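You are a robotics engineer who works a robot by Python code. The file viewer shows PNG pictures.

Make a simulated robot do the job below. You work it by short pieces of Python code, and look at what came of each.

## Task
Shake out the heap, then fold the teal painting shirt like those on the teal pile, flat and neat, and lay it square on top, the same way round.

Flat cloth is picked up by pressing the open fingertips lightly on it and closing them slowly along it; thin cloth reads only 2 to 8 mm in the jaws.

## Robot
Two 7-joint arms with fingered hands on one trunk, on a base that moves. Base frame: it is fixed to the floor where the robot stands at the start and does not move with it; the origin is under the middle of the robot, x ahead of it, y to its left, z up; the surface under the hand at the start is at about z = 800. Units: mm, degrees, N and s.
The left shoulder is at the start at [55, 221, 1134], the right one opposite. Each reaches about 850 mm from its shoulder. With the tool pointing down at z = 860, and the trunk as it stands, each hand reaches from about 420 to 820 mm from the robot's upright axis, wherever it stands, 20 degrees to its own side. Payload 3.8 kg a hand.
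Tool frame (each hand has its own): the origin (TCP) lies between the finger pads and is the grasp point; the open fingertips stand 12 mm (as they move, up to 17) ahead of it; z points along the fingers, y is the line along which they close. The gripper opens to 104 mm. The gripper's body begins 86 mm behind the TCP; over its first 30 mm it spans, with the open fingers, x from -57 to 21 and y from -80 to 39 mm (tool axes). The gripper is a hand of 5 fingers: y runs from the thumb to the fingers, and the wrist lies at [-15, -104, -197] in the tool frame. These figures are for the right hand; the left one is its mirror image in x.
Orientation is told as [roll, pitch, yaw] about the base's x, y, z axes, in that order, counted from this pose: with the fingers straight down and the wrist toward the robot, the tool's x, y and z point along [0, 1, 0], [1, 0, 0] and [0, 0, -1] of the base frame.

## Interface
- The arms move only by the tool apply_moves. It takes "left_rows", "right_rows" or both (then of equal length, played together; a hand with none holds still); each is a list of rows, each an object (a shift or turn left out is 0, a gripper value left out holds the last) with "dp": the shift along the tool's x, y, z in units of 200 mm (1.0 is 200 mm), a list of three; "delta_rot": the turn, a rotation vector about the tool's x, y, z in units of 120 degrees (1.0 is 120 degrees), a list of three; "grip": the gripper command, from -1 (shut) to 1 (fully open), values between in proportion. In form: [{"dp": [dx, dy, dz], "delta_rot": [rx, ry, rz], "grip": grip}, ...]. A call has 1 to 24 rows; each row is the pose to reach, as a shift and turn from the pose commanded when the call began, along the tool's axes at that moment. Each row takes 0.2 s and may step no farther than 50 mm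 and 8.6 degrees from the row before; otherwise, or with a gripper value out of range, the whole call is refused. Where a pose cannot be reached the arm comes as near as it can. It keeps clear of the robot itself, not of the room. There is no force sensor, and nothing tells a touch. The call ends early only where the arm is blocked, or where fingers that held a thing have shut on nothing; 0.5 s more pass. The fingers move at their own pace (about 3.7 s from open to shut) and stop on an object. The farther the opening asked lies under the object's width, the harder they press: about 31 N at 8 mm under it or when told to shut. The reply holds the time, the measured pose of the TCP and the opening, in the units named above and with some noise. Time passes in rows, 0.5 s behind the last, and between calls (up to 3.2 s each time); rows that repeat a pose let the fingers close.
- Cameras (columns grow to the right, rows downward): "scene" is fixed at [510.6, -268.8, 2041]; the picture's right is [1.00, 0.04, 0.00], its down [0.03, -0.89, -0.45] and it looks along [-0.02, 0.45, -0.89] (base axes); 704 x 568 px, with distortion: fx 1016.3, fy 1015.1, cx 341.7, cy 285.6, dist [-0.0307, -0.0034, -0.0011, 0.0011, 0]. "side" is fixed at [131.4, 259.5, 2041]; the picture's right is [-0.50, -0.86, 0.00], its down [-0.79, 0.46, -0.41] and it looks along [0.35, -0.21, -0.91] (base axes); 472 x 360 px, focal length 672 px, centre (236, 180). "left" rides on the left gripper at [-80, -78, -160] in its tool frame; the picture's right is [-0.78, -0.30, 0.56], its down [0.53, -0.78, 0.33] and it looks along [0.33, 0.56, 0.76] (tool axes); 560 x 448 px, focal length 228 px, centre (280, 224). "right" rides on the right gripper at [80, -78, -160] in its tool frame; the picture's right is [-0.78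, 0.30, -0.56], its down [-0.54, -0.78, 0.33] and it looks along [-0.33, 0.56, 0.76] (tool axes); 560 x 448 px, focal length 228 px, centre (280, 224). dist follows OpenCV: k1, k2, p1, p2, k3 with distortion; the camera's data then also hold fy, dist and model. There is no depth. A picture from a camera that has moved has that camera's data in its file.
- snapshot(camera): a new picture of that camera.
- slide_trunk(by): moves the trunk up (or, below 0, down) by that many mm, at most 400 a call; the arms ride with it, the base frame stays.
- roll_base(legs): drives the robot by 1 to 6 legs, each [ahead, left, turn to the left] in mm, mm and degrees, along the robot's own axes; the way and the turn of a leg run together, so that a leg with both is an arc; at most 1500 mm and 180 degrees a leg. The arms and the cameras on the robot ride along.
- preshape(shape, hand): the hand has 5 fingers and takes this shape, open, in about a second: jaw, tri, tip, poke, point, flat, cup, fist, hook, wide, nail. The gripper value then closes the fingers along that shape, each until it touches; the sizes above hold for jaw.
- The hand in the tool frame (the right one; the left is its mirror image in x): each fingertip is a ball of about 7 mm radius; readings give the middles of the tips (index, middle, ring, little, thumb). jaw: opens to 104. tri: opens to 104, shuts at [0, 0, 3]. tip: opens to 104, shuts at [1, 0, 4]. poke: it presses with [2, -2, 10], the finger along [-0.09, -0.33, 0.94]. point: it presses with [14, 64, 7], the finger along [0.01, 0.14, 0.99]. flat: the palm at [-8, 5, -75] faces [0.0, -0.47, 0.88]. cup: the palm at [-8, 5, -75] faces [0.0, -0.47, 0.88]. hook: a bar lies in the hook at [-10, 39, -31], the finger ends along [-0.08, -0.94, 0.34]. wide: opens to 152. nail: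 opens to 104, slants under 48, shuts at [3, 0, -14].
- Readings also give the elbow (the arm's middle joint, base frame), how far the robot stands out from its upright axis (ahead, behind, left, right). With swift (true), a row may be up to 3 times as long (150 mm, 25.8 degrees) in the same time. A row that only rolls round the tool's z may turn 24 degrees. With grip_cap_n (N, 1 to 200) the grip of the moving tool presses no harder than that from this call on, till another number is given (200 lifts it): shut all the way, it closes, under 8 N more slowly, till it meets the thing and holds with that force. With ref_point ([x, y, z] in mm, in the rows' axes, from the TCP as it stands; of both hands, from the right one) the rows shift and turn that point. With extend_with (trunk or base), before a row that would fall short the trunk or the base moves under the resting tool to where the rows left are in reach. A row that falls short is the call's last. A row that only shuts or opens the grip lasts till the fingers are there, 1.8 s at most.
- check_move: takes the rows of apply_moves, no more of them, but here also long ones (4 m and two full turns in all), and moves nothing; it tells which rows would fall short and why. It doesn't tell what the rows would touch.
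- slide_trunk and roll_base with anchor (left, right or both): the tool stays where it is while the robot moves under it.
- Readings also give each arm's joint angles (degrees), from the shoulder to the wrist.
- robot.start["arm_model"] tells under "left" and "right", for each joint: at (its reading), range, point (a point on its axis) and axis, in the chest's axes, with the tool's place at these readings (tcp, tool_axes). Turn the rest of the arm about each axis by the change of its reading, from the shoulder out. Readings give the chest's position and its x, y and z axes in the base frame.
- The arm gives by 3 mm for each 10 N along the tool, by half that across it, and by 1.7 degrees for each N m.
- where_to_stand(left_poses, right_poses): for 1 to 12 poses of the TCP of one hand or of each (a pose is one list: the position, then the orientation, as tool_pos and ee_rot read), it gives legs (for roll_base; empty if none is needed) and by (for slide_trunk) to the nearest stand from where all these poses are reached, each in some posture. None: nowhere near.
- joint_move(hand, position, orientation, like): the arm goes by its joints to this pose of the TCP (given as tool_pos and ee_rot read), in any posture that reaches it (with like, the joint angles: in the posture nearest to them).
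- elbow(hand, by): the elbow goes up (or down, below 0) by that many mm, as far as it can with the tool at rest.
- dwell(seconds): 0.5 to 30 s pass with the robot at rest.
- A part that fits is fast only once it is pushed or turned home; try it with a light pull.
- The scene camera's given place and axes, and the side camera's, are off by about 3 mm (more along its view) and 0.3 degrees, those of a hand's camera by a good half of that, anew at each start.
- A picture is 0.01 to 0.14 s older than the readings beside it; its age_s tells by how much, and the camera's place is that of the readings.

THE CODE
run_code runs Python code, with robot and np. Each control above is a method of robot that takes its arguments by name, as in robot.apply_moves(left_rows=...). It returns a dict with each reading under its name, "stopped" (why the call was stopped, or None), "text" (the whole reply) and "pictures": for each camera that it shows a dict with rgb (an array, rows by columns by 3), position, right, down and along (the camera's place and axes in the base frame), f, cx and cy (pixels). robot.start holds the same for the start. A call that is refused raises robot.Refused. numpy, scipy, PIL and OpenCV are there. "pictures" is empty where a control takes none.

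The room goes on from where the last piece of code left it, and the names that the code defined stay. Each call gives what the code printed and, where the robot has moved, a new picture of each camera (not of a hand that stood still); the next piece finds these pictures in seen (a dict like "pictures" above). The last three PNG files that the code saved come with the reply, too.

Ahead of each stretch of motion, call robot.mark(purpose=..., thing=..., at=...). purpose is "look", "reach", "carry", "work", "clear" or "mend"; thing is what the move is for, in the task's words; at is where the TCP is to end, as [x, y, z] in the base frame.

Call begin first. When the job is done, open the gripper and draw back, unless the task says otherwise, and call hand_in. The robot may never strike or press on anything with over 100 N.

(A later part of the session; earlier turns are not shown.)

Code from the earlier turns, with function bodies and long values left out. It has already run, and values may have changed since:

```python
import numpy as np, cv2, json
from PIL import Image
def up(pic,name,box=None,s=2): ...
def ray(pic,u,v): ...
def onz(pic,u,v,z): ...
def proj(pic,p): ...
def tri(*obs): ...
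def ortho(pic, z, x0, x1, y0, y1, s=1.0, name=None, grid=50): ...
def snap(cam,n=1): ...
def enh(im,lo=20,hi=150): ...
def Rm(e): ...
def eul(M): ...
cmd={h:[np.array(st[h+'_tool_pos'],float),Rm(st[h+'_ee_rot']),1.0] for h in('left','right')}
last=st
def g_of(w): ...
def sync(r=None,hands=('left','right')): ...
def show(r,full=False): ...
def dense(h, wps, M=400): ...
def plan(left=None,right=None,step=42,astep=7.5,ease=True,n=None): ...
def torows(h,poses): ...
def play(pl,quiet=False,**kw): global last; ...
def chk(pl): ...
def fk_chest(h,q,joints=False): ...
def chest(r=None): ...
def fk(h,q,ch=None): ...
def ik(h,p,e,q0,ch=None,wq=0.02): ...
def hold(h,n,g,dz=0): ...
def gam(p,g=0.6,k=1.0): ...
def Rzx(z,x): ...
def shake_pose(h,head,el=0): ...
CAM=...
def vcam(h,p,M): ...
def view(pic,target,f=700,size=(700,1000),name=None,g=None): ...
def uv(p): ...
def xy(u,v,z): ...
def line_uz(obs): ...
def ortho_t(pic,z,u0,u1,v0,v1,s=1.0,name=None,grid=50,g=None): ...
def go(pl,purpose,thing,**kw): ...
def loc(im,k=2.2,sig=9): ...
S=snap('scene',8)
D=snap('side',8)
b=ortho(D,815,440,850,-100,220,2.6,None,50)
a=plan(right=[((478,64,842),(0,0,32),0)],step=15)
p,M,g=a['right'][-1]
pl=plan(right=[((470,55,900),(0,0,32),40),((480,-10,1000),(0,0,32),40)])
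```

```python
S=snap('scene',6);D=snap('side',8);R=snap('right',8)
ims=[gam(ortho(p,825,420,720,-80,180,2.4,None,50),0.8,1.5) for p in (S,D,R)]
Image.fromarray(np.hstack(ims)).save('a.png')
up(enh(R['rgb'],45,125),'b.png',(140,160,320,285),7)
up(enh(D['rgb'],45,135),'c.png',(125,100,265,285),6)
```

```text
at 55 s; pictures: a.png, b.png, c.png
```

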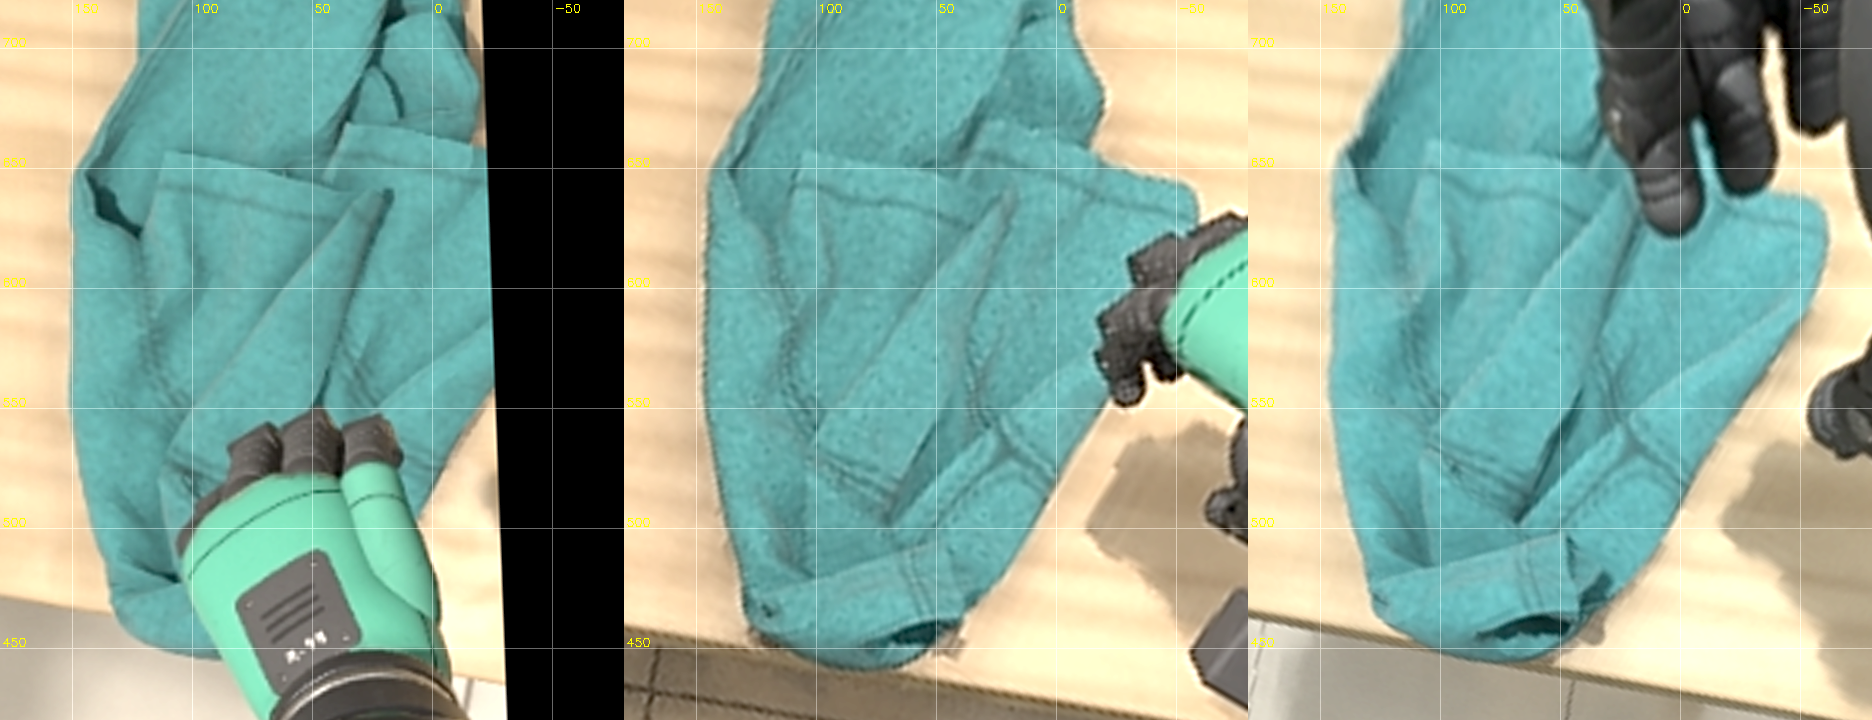

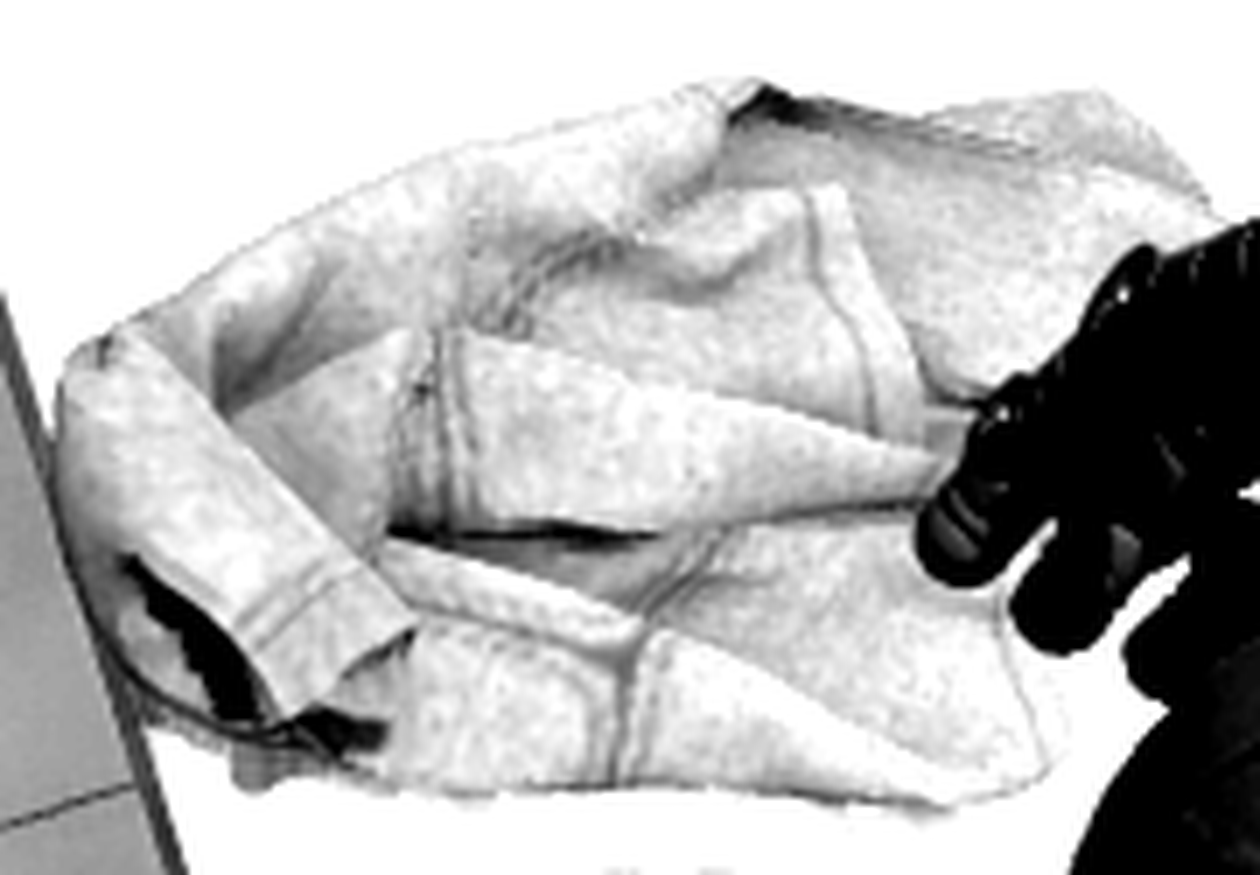

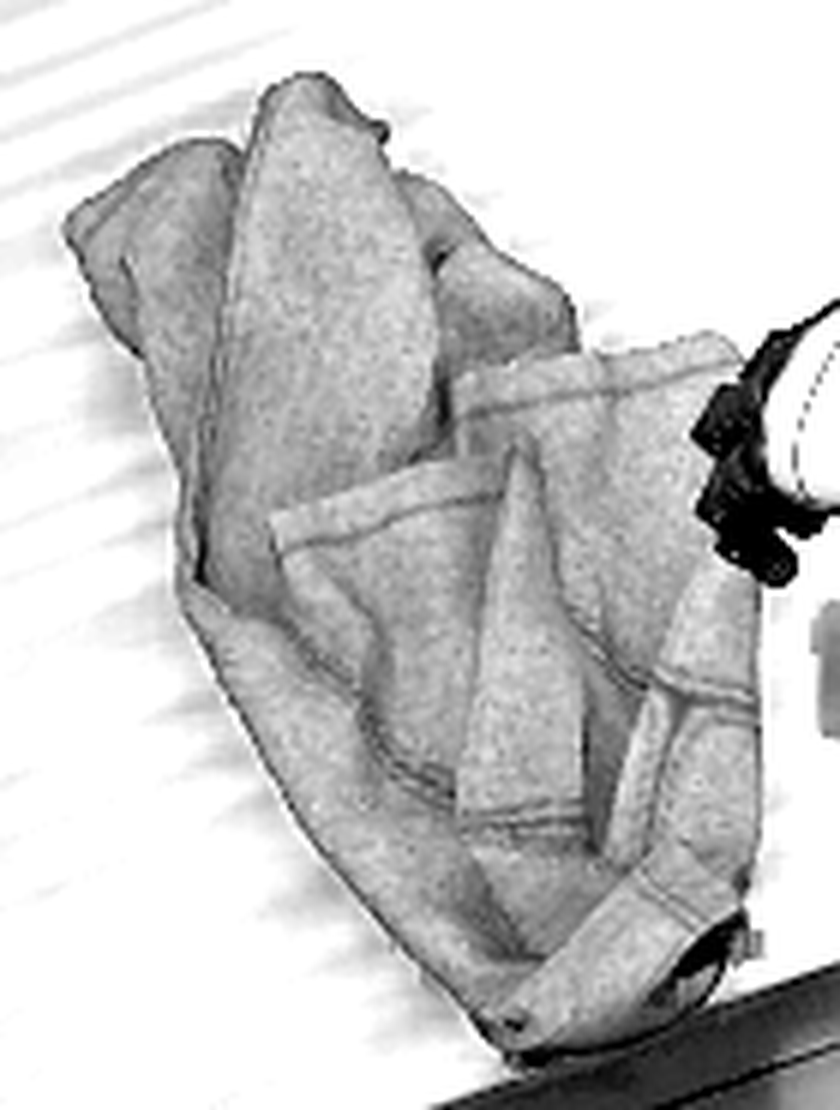

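```python
tp=np.array([521,88,930.])
for q0 in ([60,40,-30,90,50,-60,0],[70,30,-50,90,30,-50,20]):
    print(ik('right',tp,(0,0,60),np.array(q0,float)))
q,e=ik('right',tp,(0,0,60),np.array([60,40,-30,90,50,-60,0.]))
q0=np.array(last['right_joint angles'])
for s in np.linspace(0,1,9):
    p,M,J=fk('right',q0+(q-q0)*s);print(p.round(),(p+M@CAM['right'][0]).round())
```

```text
(array([ 66.8,  11.7, -51.6,  91.3,  55. , -80. ,  -0. ]), 0.0)
(array([ 71.6,  15. , -57.7,  91.3,  60. , -75.6,   2.8]), 0.0)
[ 479.  -11. 1001.] [ 370.   15. 1160.]
[ 421.  112. 1036.] [ 386.   52. 1219.]
[ 401.  193. 1124.] [ 432.   52. 1255.]
[ 437.  218. 1215.] [ 487.   31. 1242.]
[ 517.  195. 1256.] [ 517.   14. 1183.]
[ 599.  150. 1220.] [ 506.   16. 1113.]
[ 636.  110. 1120.] [ 464.   35. 1069.]
[ 606.   91. 1007.] [ 424.   55. 1067.]
[521.  88. 930.] [ 413.   60. 1090.]
at 55 s; pictures: none, as the robot has not moved
```

```python
robot.mark(purpose='reach',thing='shoulder of the teal painting shirt',at=[521,88,829])
try:
    r=robot.joint_move(hand='right',position=[521,88,930],orientation=[0,0,60],like=[70,14,-55,91,58,-77,2]);last=r
    cmd['right'][0]=np.array([521,88,930.]);cmd['right'][1]=Rm((0,0,60));show(r);print(r['text'][:400])
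except robot.Refused as e: print('refused',e)
```

```text
t 59.2 stopped None
  left [520.1, 380.1, 1049.6] [-0.2, 0.2, -10.0] w 49.6 err [ 0.1  0.1 -0.4] q [49.8, 63.6, -8.4, 104.1, 69.6, -91.6, 8.8] elb [163.9, 481.0, 1052.1]
  right [520.5, 87.9, 929.6] [0.2, 0.1, 59.9] w 40.7 err [-0.5 -0.1 -0.4] q [69.4, 13.8, -55.1, 91.4, 58.0, -77.4, 1.7] elb [315.0, -266.9, 1006.0]
time_s: 59.2
left_tool_pos: [520.1, 380.1, 1049.6]
left_ee_rot: [-0.2, 0.2, -10.0]
left_gripper_width: 49.6
left_shape: jaw
left_fingertips: [[-5.7, 32.1, 4.0], [11.0, 31.8, 3.9], [26.4, 32.7, 0.1], [43.5, 33.8, -12.3], [-0.4, -33.2, 2.8]]
left_joint angles: [49.8, 63.6, -8.4, 104.1, 69.6, -91.6, 8.8]
left_elbow: [163.9, 481.0, 1052.1]
right_tool_pos: [520.5, 87.9, 929.6]
right_ee_rot: [0.2, 0.1,
at 59 s; pictures: scene, right, side
```

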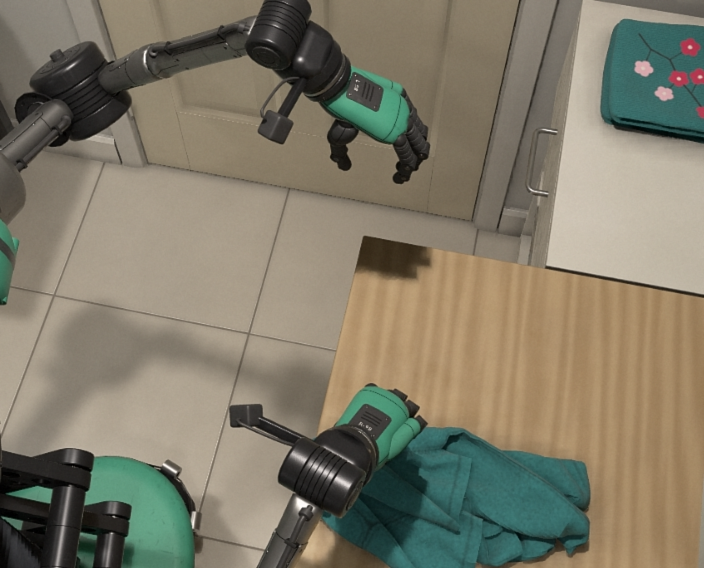

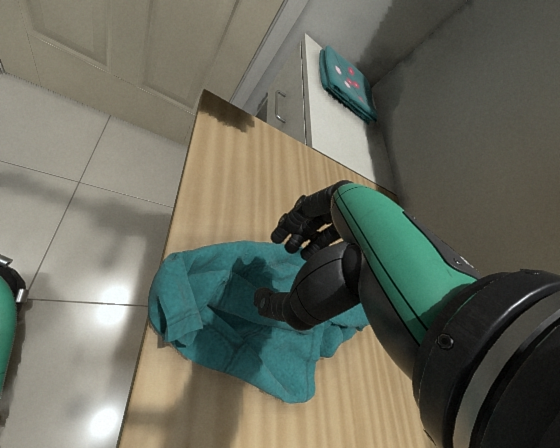

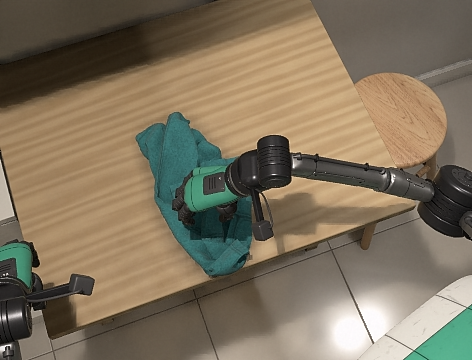

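```python
Ra=R;R=snap('right',6);R3=R
def marks(pic,pts,name,box,s,g=(0.7,2.0)):
    im=Image.fromarray(gam(pic,*g)).crop(box);im=np.array(im.resize((int(im.width*s),int(im.height*s)),Image.LANCZOS))
    for p in pts:
        a,b=proj(pic,p);cv2.circle(im,(int((a+.5-box[0])*s),int((b+.5-box[1])*s)),5,(255,0,0),1)
    Image.fromarray(im).save(name)
M=cmd['right'][1];c=np.array([521,88,837.])
marks(R,[c,c+M@[0,-22,0],c+M@[6,22,0]],'a.png',(140,220,320,380),6)
ims=[gam(ortho(p,835,440,640,-20,160,4,None,20),0.7,2) for p in (Ra,R)]
Image.fromarray(np.hstack(ims)).save('b.png')
```

```text
at 59 s; pictures: a.png, b.png
```

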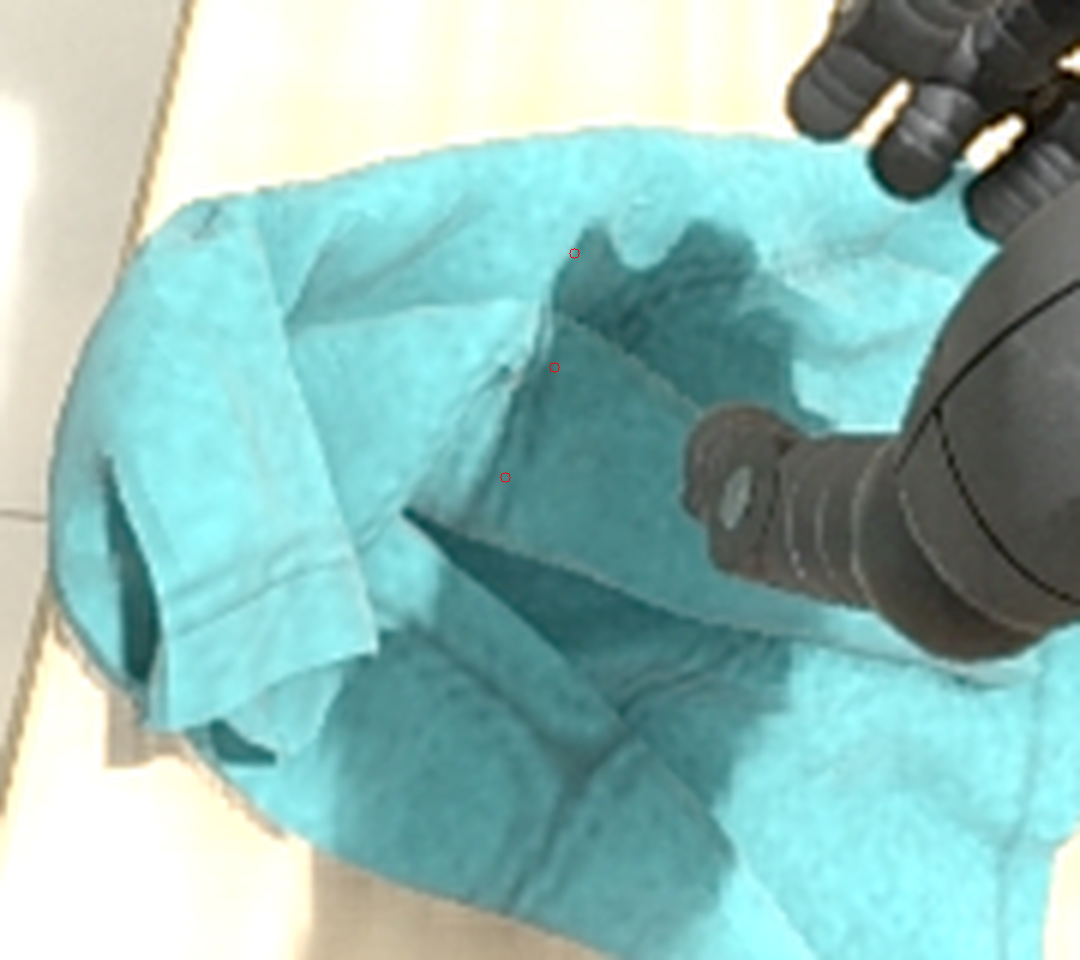

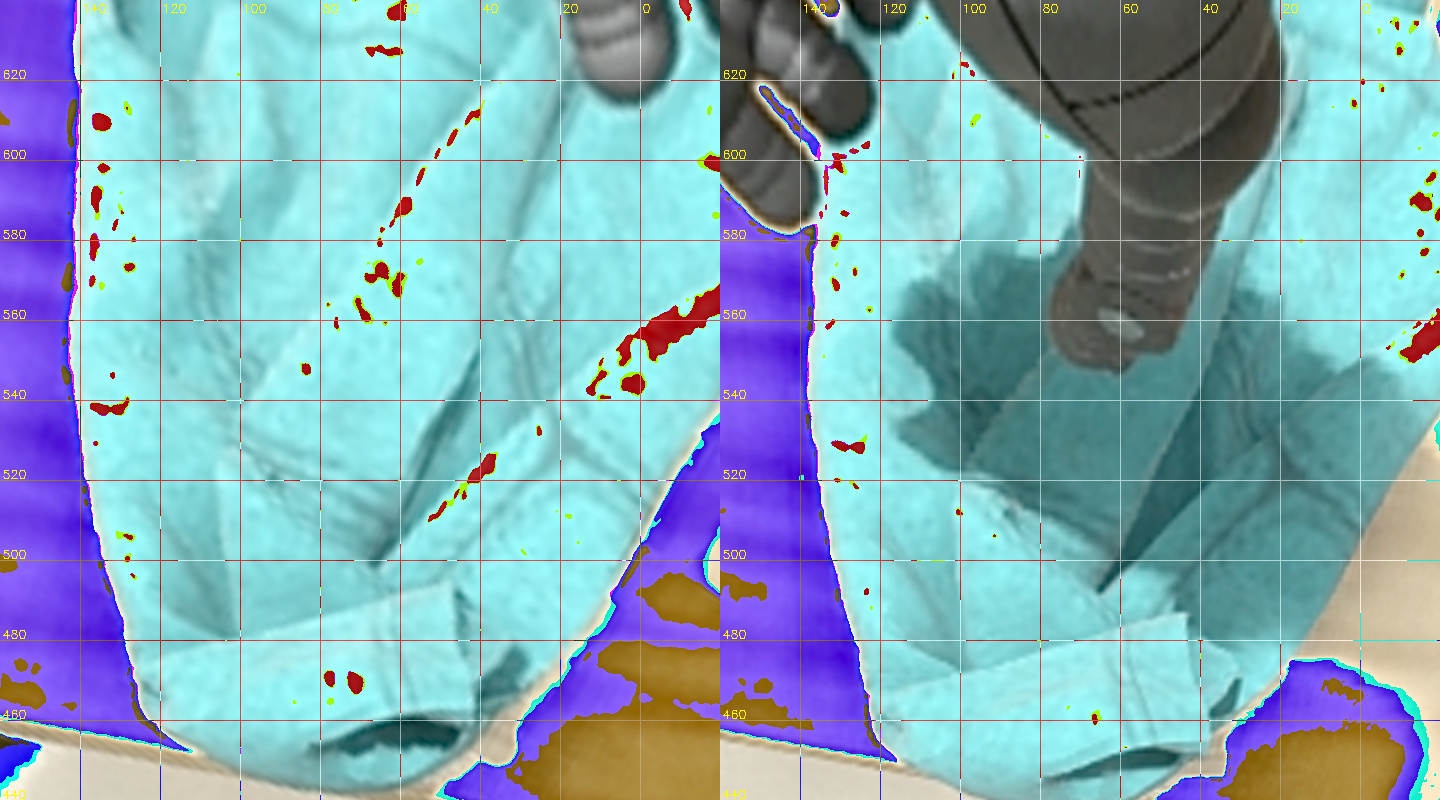

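```python
def gam(p,g=0.6,k=1.0):
    im=p['rgb'] if isinstance(p,dict) else p
    return (np.clip(float(k)*im.astype(float)/255.,0,1)**g*255).astype(np.uint8)
def closing(h,pl,w0,dw=6):
    p,M,g=pl[h][-1]
    pl[h]+=[(p,M,g_of(w)) for w in list(np.arange(w0-dw,3,-dw))+[0]]
pl=plan(right=[((523,85,824),(0,0,60),34)],step=28);closing('right',pl,34)
r=go(pl,'reach','shoulder of the teal painting shirt');print(r['right_fingertips'])
up(gam(snap('right',2),0.7,1.6),'a.png',(150,150,390,360),4)
```

```text
["right joints allow a turn about the tool's z of: [110.0, -80.0]"]
t 62.5 stopped None
  left [520.0, 380.0, 1049.9] [-0.2, 0.2, -10.0] w 49.6 err [ 0.   0.  -0.1] q [49.8, 63.6, -8.4, 104.1, 69.6, -91.6, 8.8] elb [163.9, 481.0, 1052.1]
  right [523.3, 85.3, 824.2] [0.0, 0.1, 60.1] w 5.3 err [0.3 0.3 0.2] q [60.2, 15.0, -59.3, 87.2, 52.7, -66.4, -3.2] elb [288.9, -272.0, 964.9]
[[13.8, 12.0, 4.4], [-10.6, 5.9, 2.3], [-28.0, 7.4, 1.0], [-43.0, 8.0, -12.1], [3.1, 3.9, -3.0]]
at 63 s; pictures: scene, right, side, a.png
```

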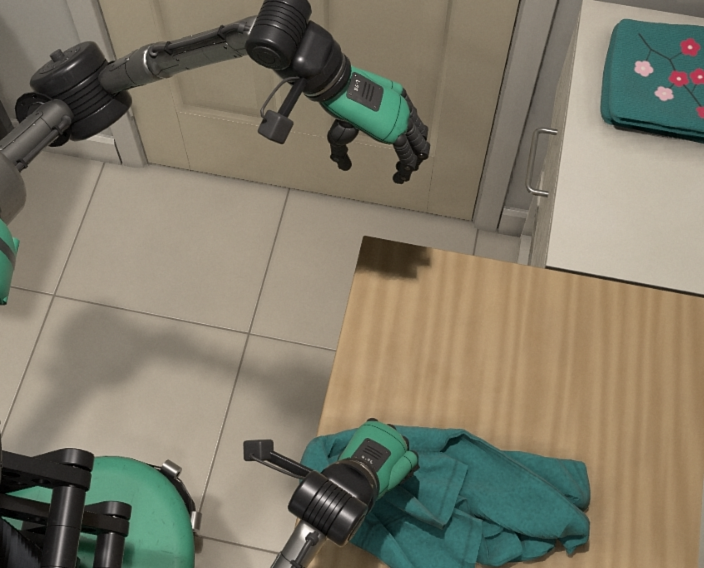

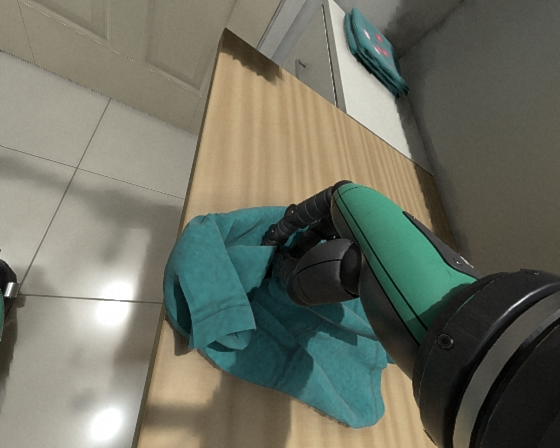

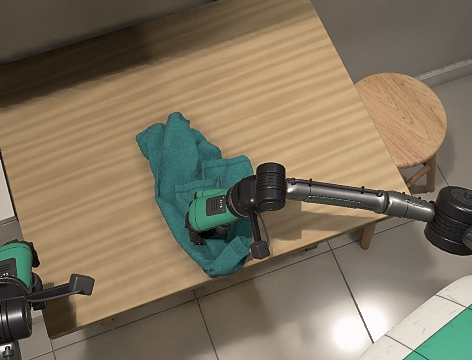

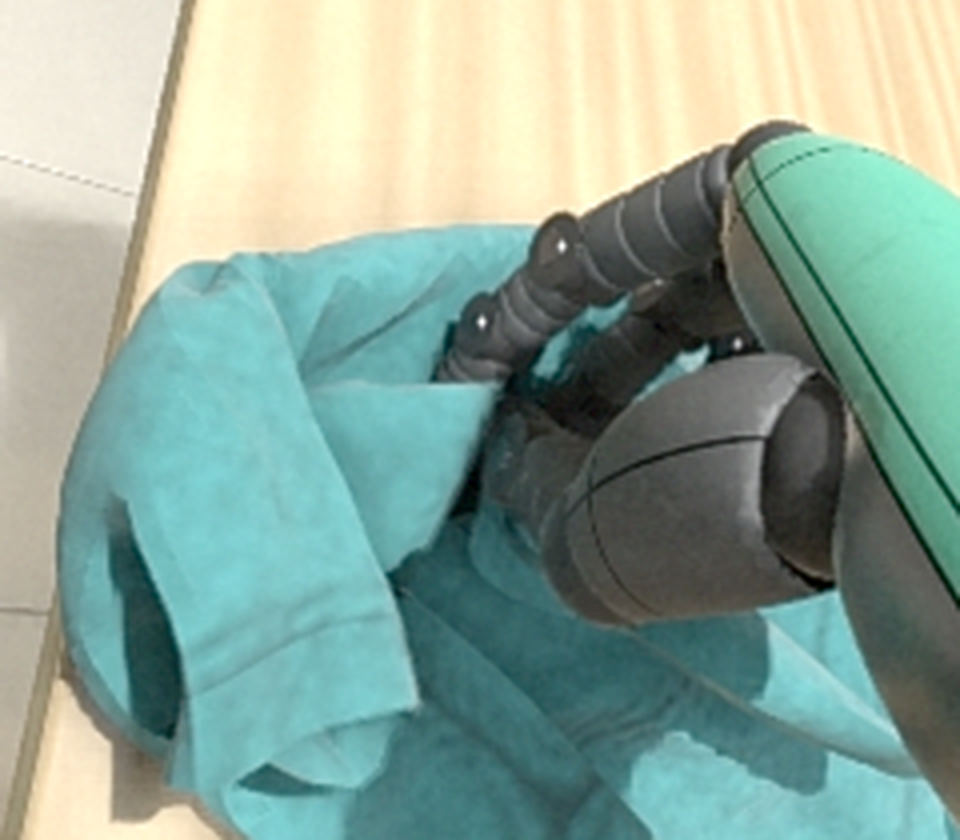

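```python
pl=plan(right=[((530,80,920),(0,0,55),0),((580,30,1150),(0,-20,35),0),((600,-10,1370),(0,-45,20),0)],step=38)
r=go(pl,'work','teal painting shirt: lift by one shoulder and shake out');print(r['right_fingertips'])
L=snap('left',2);up(gam(L,0.7,1.3),'a.png',None,1.5)
```

```text
["right joints allow a turn about the tool's z of: [110.0, -100.0]"]
t 67.6 stopped None
  left [520.0, 380.0, 1049.8] [-0.2, 0.2, -10.0] w 49.6 err [ 0.   0.  -0.2] q [49.9, 63.6, -8.4, 104.2, 69.6, -91.6, 8.8] elb [163.9, 481.0, 1052.1]
  right [599.5, -10.1, 1370.2] [-0.2, -44.9, 20.4] w 0.8 err [-0.5 -0.1  0.2] q [100.9, 14.3, -35.6, 90.6, 34.4, -79.8, 30.0] elb [341.0, -275.9, 1166.9]
[[8.3, 13.8, 6.2], [-13.0, 7.1, 4.0], [-27.9, 3.4, 1.5], [-41.5, 4.6, -12.6], [-0.4, 5.5, -1.6]]
at 68 s; pictures: scene, right, side, a.png
```

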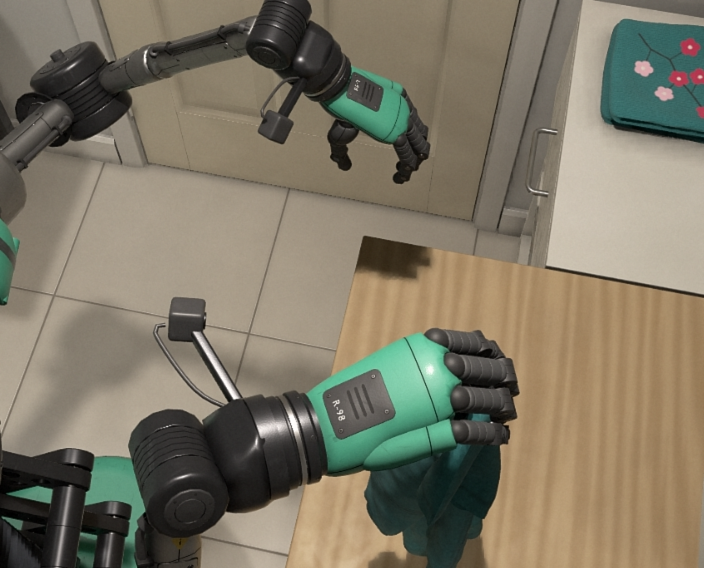

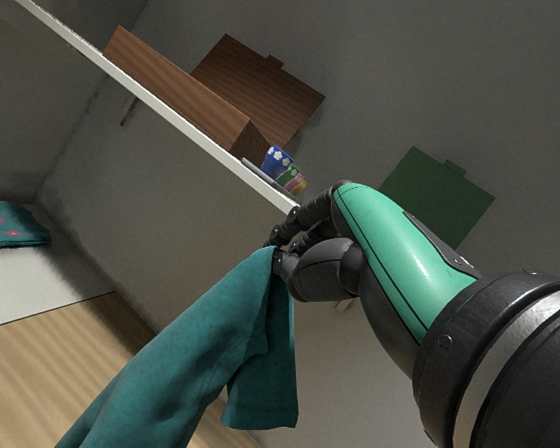

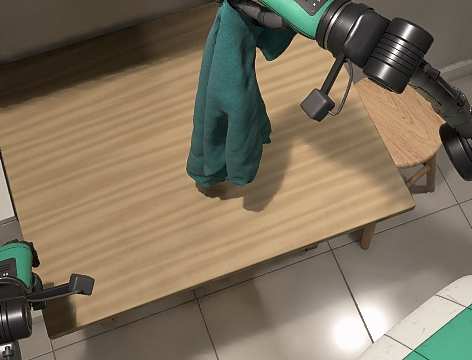

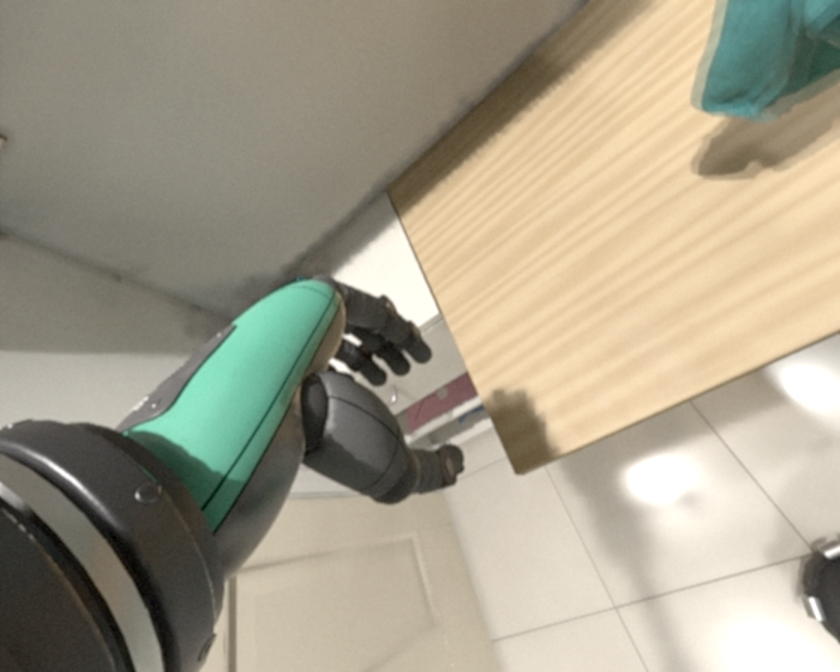

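```python
pL=(480,215,1070);ML=shake_pose('left',-62,-5)
pl=plan(left=[(pL,ML,60)])
r=go(pl,'reach','other shoulder of the teal painting shirt')
robot.dwell(seconds=1.0) if False else None
L=snap('left',1);L=snap('left',5);D=snap('side',4);S=snap('scene',4)
V=view(L,(600,10,1110),750,(700,1100),'a.png',(0.7,1.8))
up(gam(D,0.8,1.7),'b.png',(160,0,320,210),5)
up(gam(S,0.7,2.2),'c.png',(340,400,530,568),5)
```

```text
["left joints allow a turn about the tool's z of: [220.0, -110.0]"]
t 73.3 stopped None
  left [479.9, 214.7, 1070.3] [-84.9, 0.0, 28.1] w 59.9 err [-0.1 -0.3  0.3] q [2.7, 15.1, 23.4, 139.0, 59.9, -56.9, 63.2] elb [51.1, 308.0, 854.1]
  right [600.0, -10.0, 1370.0] [-0.2, -44.9, 20.5] w 0.8 err [-0.  0.  0.] q [100.9, 14.3, -35.6, 90.5, 34.4, -79.7, 30.0] elb [341.0, -275.9, 1166.9]
at 73 s; pictures: scene, left, side, a.png, b.png, c.png
```

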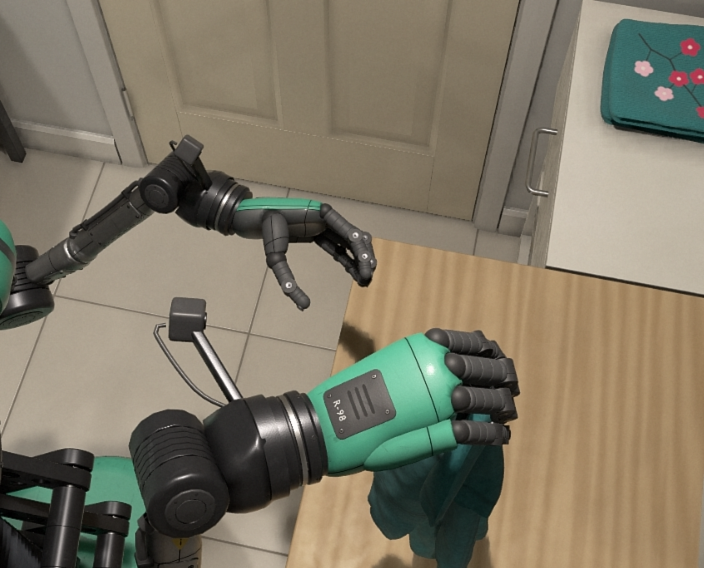

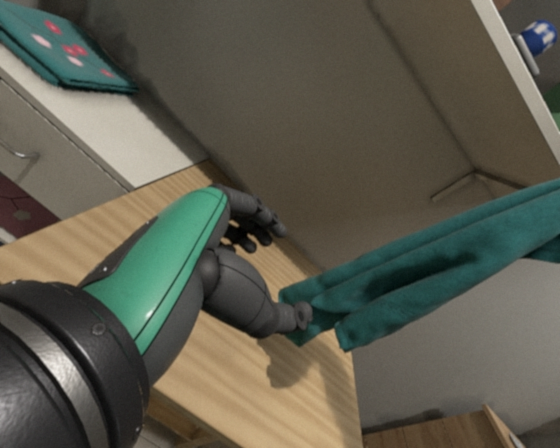

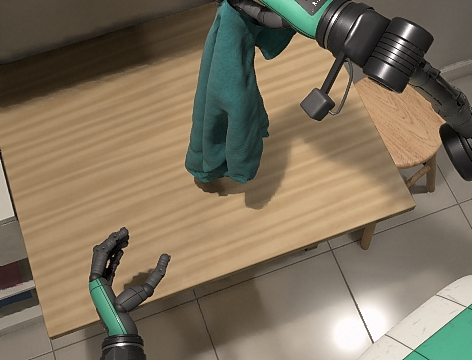

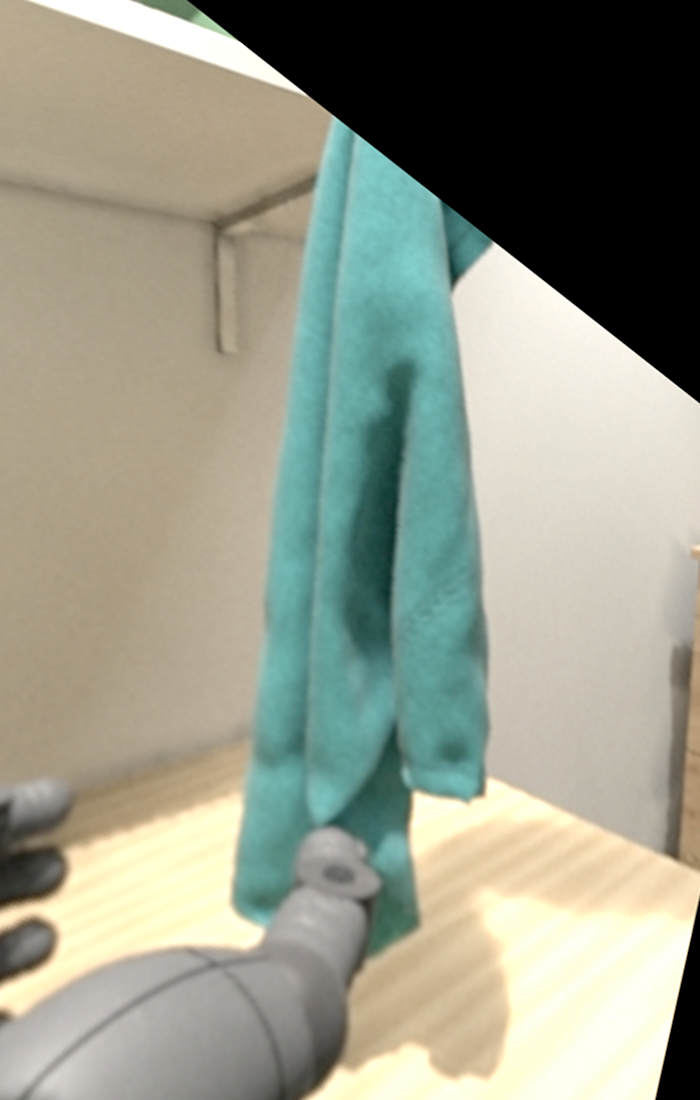

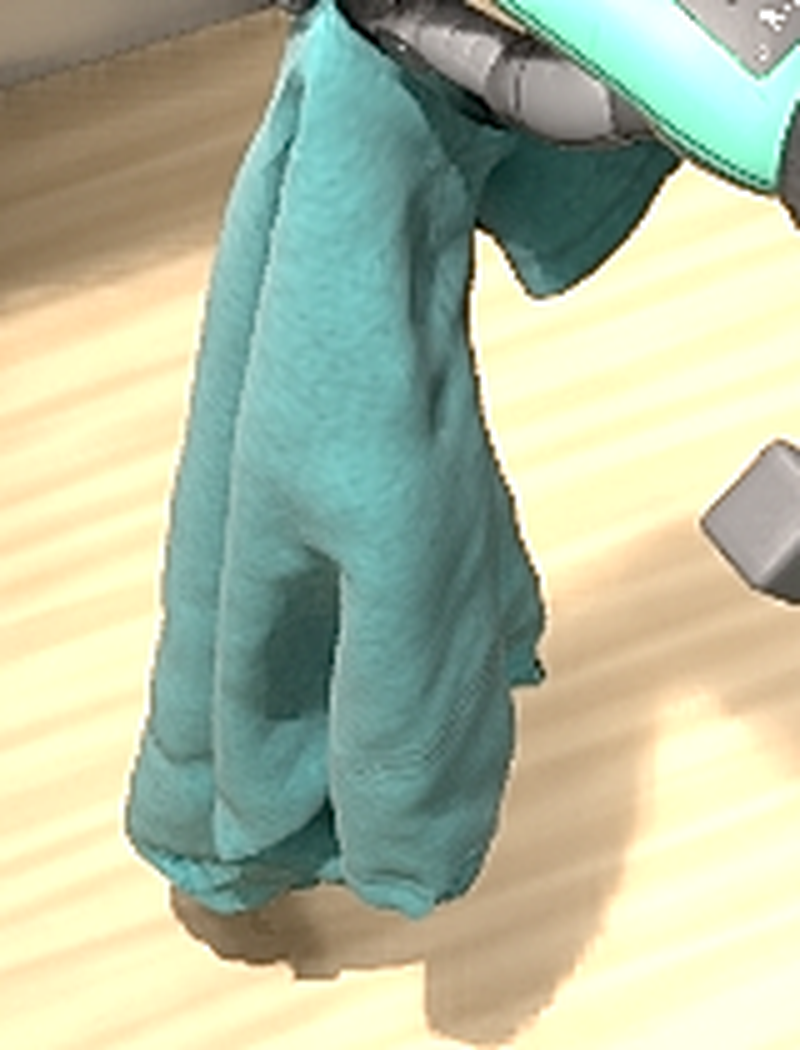

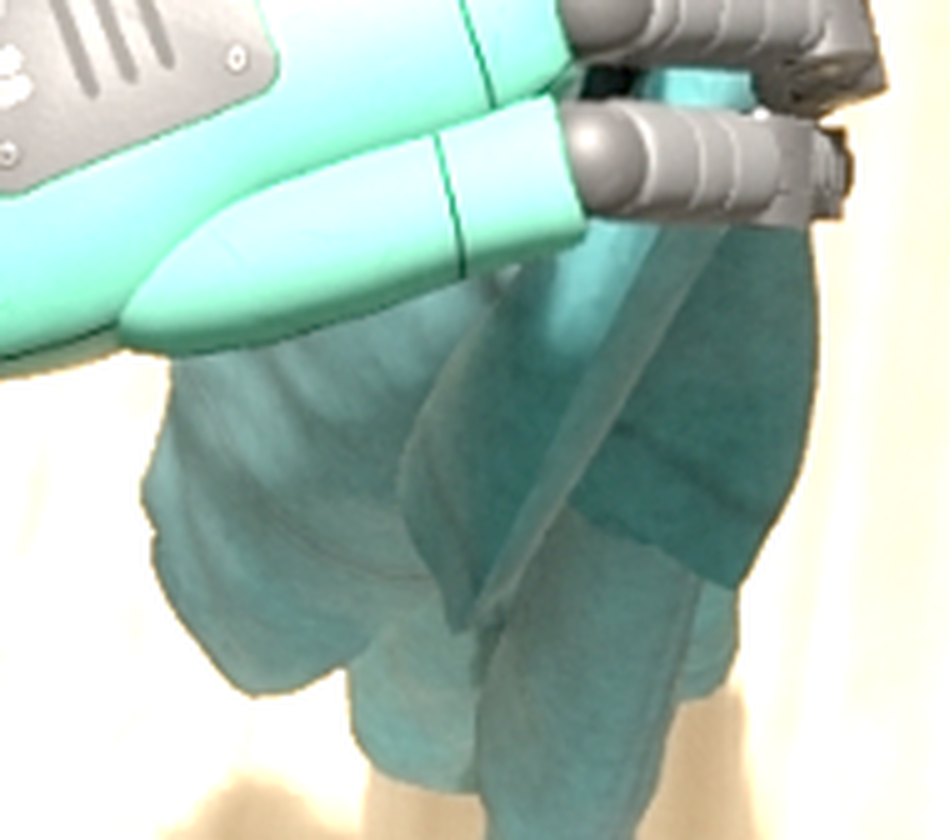

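```python
R=snap('right',6);L=snap('left',8);D=snap('side',8);S=snap('scene',6)
up(enh(R['rgb'],25,100),'a.png',(40,230,320,448),4.5)
V=view(L,(560,10,1090),1500,(700,1100));Image.fromarray(enh(V['rgb'],35,110)).save('b.png')
up(enh(D['rgb'],45,120),'c.png',(180,20,290,195),7)
V0=view(L,(600,10,1110),750,(700,1100))
for n,ob in dict(cuffR=((V0,478,797),(D,160+420/5,915/5)),seamL=((V0,402,635),(D,160+342/5,775/5)),mid=((V0,320,820),(D,160+228/5,858/5)),bot=((V0,236,905),(D,160+130/5,840/5)),dent=((V0,402,368),(D,160+325/5,555/5))).items(): print(n,tri(*ob))
```

```text
cuffR (array([519.1,  14.5, 998.6]), [3.5, 3.5])
seamL (array([ 548.9,   30.6, 1075.6]), [0.5, 0.5])
mid (array([579.9,  57.9, 982.2]), [1.1, 1.1])
bot (array([628.2,  73.6, 924.1]), [2.2, 2.2])
dent (array([ 555.5,   28.2, 1201.6]), [2.2, 2.2])
at 73 s; pictures: a.png, b.png, c.png
```

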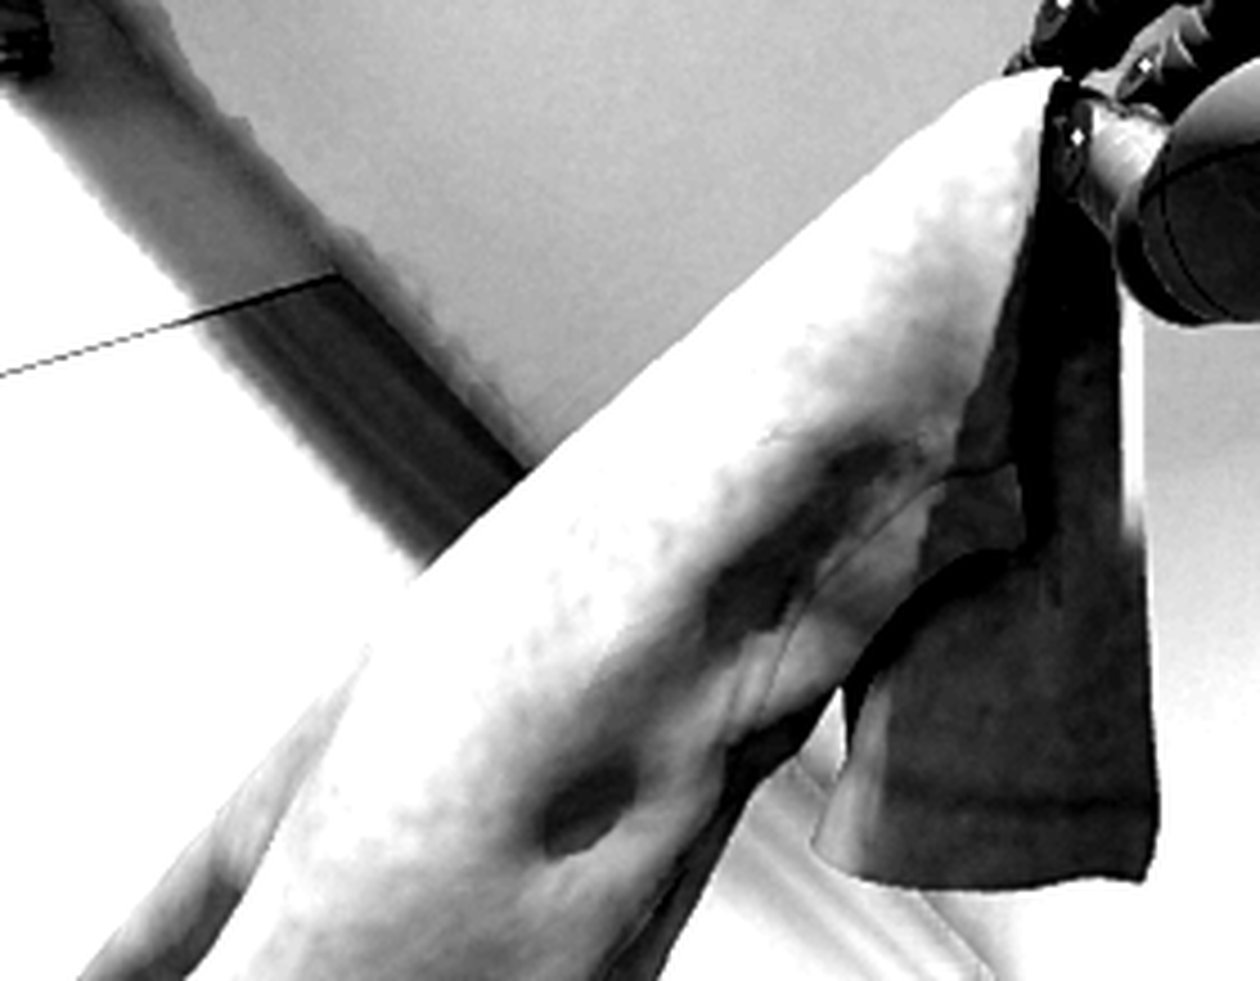

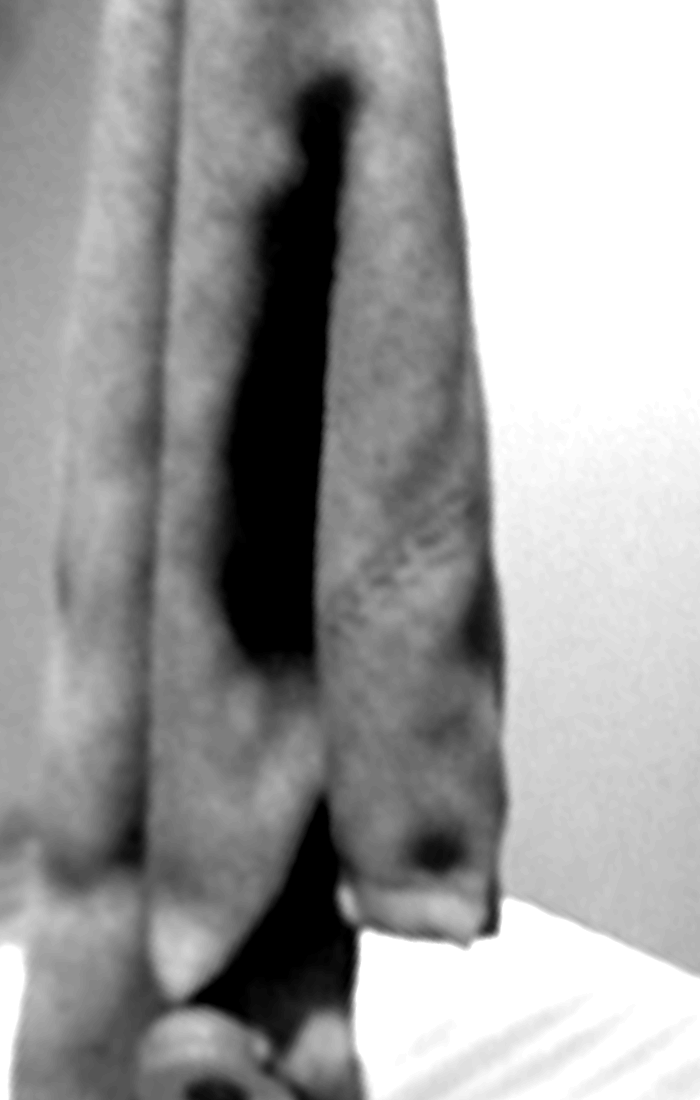

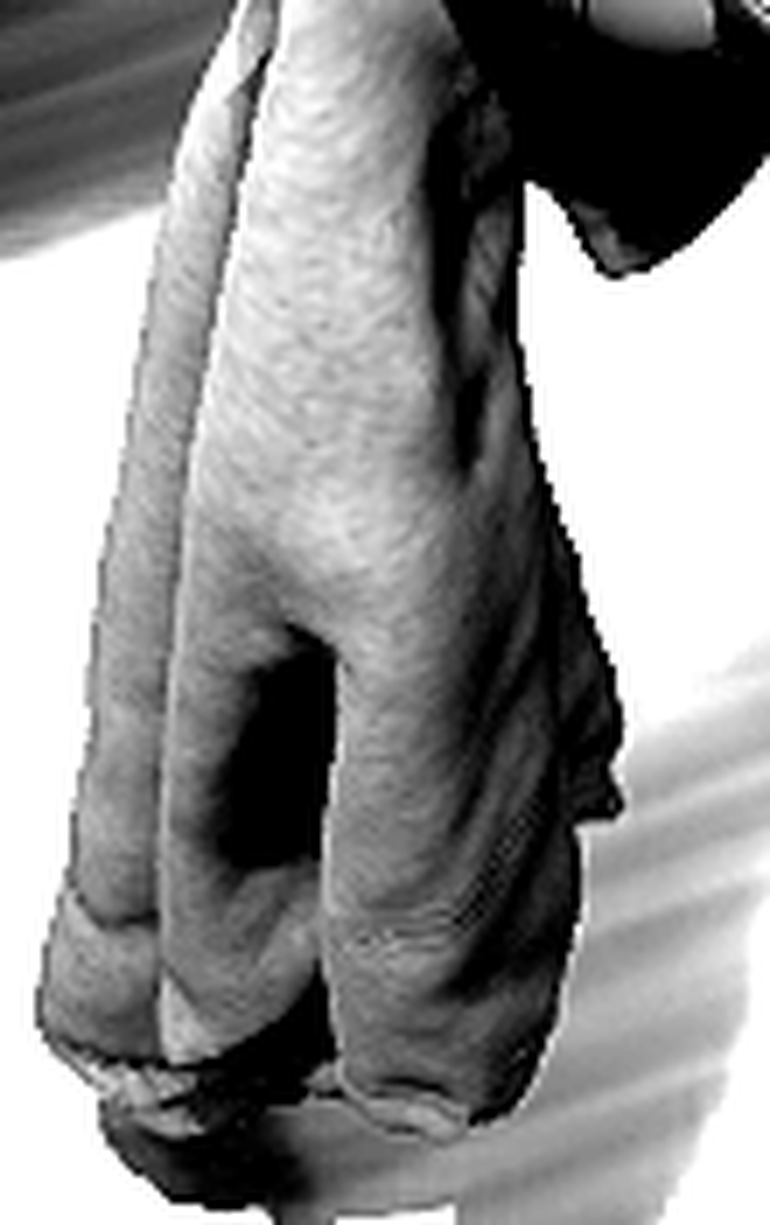

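```python
print(tri((S,426,515),(D,258,132)))
pl=plan(left=[((600,230,1090),shake_pose('left',-88,-5),60)],right=[((590,-30,1380),(0,-35,125),0)])
r=go(pl,'reach','other shoulder of the teal painting shirt')
```

```text
(array([ 574.1,  -29.4, 1066.7]), [10.9, 10.9])
NOT RUN right hand would fall short: row 11, 12, 13, 14, 15, 16 (row 11: the arm is stretched; short by 3.0 mm and 10.0 degrees; no clear posture reaches the last pose from here; it does with the base 200.0 mm ahead and 0.0 to the left; with extend_with the robot looks for a place from which the rows are in reach)
left fingertips at the last pose, as now bent (base frame): [[637.0, 227.0, 1096.0], [637.0, 228.0, 1079.0], [638.0, 234.0, 1064.0], [638.0, 247.0, 1049.0], [562.0, 226.0, 1090.0]]
right fingertips at the last pose, as now bent (base frame): [[575.0, -22.0, 1383.0], [596.0, -16.0, 1381.0], [611.0, -12.0, 1381.0], [626.0, -8.0, 1393.0], [588.0, -27.0, 1385.0]]
at 73 s; pictures: scene, side
```

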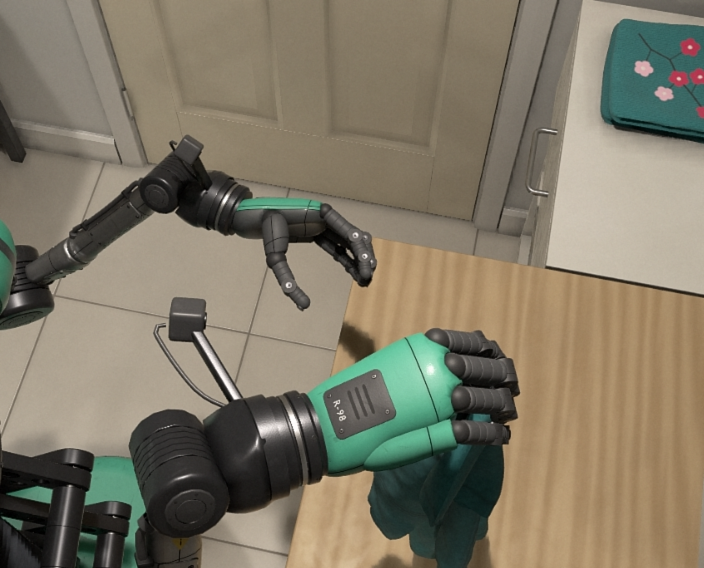

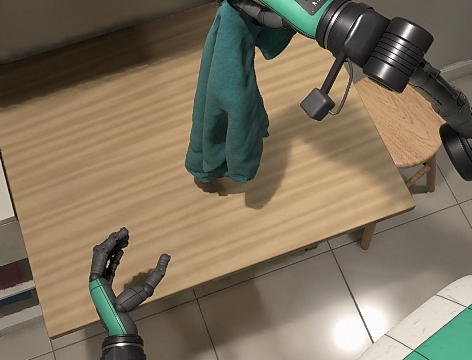

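```python
pl=plan(left=[((490,200,1060),shake_pose('left',-85,-5),60)],right=[((490,-60,1350),(0,-48,122),0)])
r=go(pl,'reach','other shoulder of the teal painting shirt')
```

```text
["left joints allow a turn about the tool's z of: [180.0, -160.0]", "right joints allow a turn about the tool's z of: [160.0, 0.0]"]
t 77.8 stopped None
  left [490.3, 199.8, 1059.8] [-85.0, -0.1, 4.9] w 59.9 err [ 0.3 -0.2 -0.2] q [13.5, 23.0, 20.6, 119.8, 88.5, -66.3, 43.9] elb [103.1, 344.9, 873.1]
  right [488.9, -61.8, 1349.3] [-0.4, -48.3, 122.1] w 0.6 err [-1.1 -1.8 -0.7] q [120.7, 8.8, -62.5, 15.5, 164.3, -115.1, -60.6] elb [321.0, -240.1, 1256.0]
at 78 s; pictures: scene, right, left, side
```

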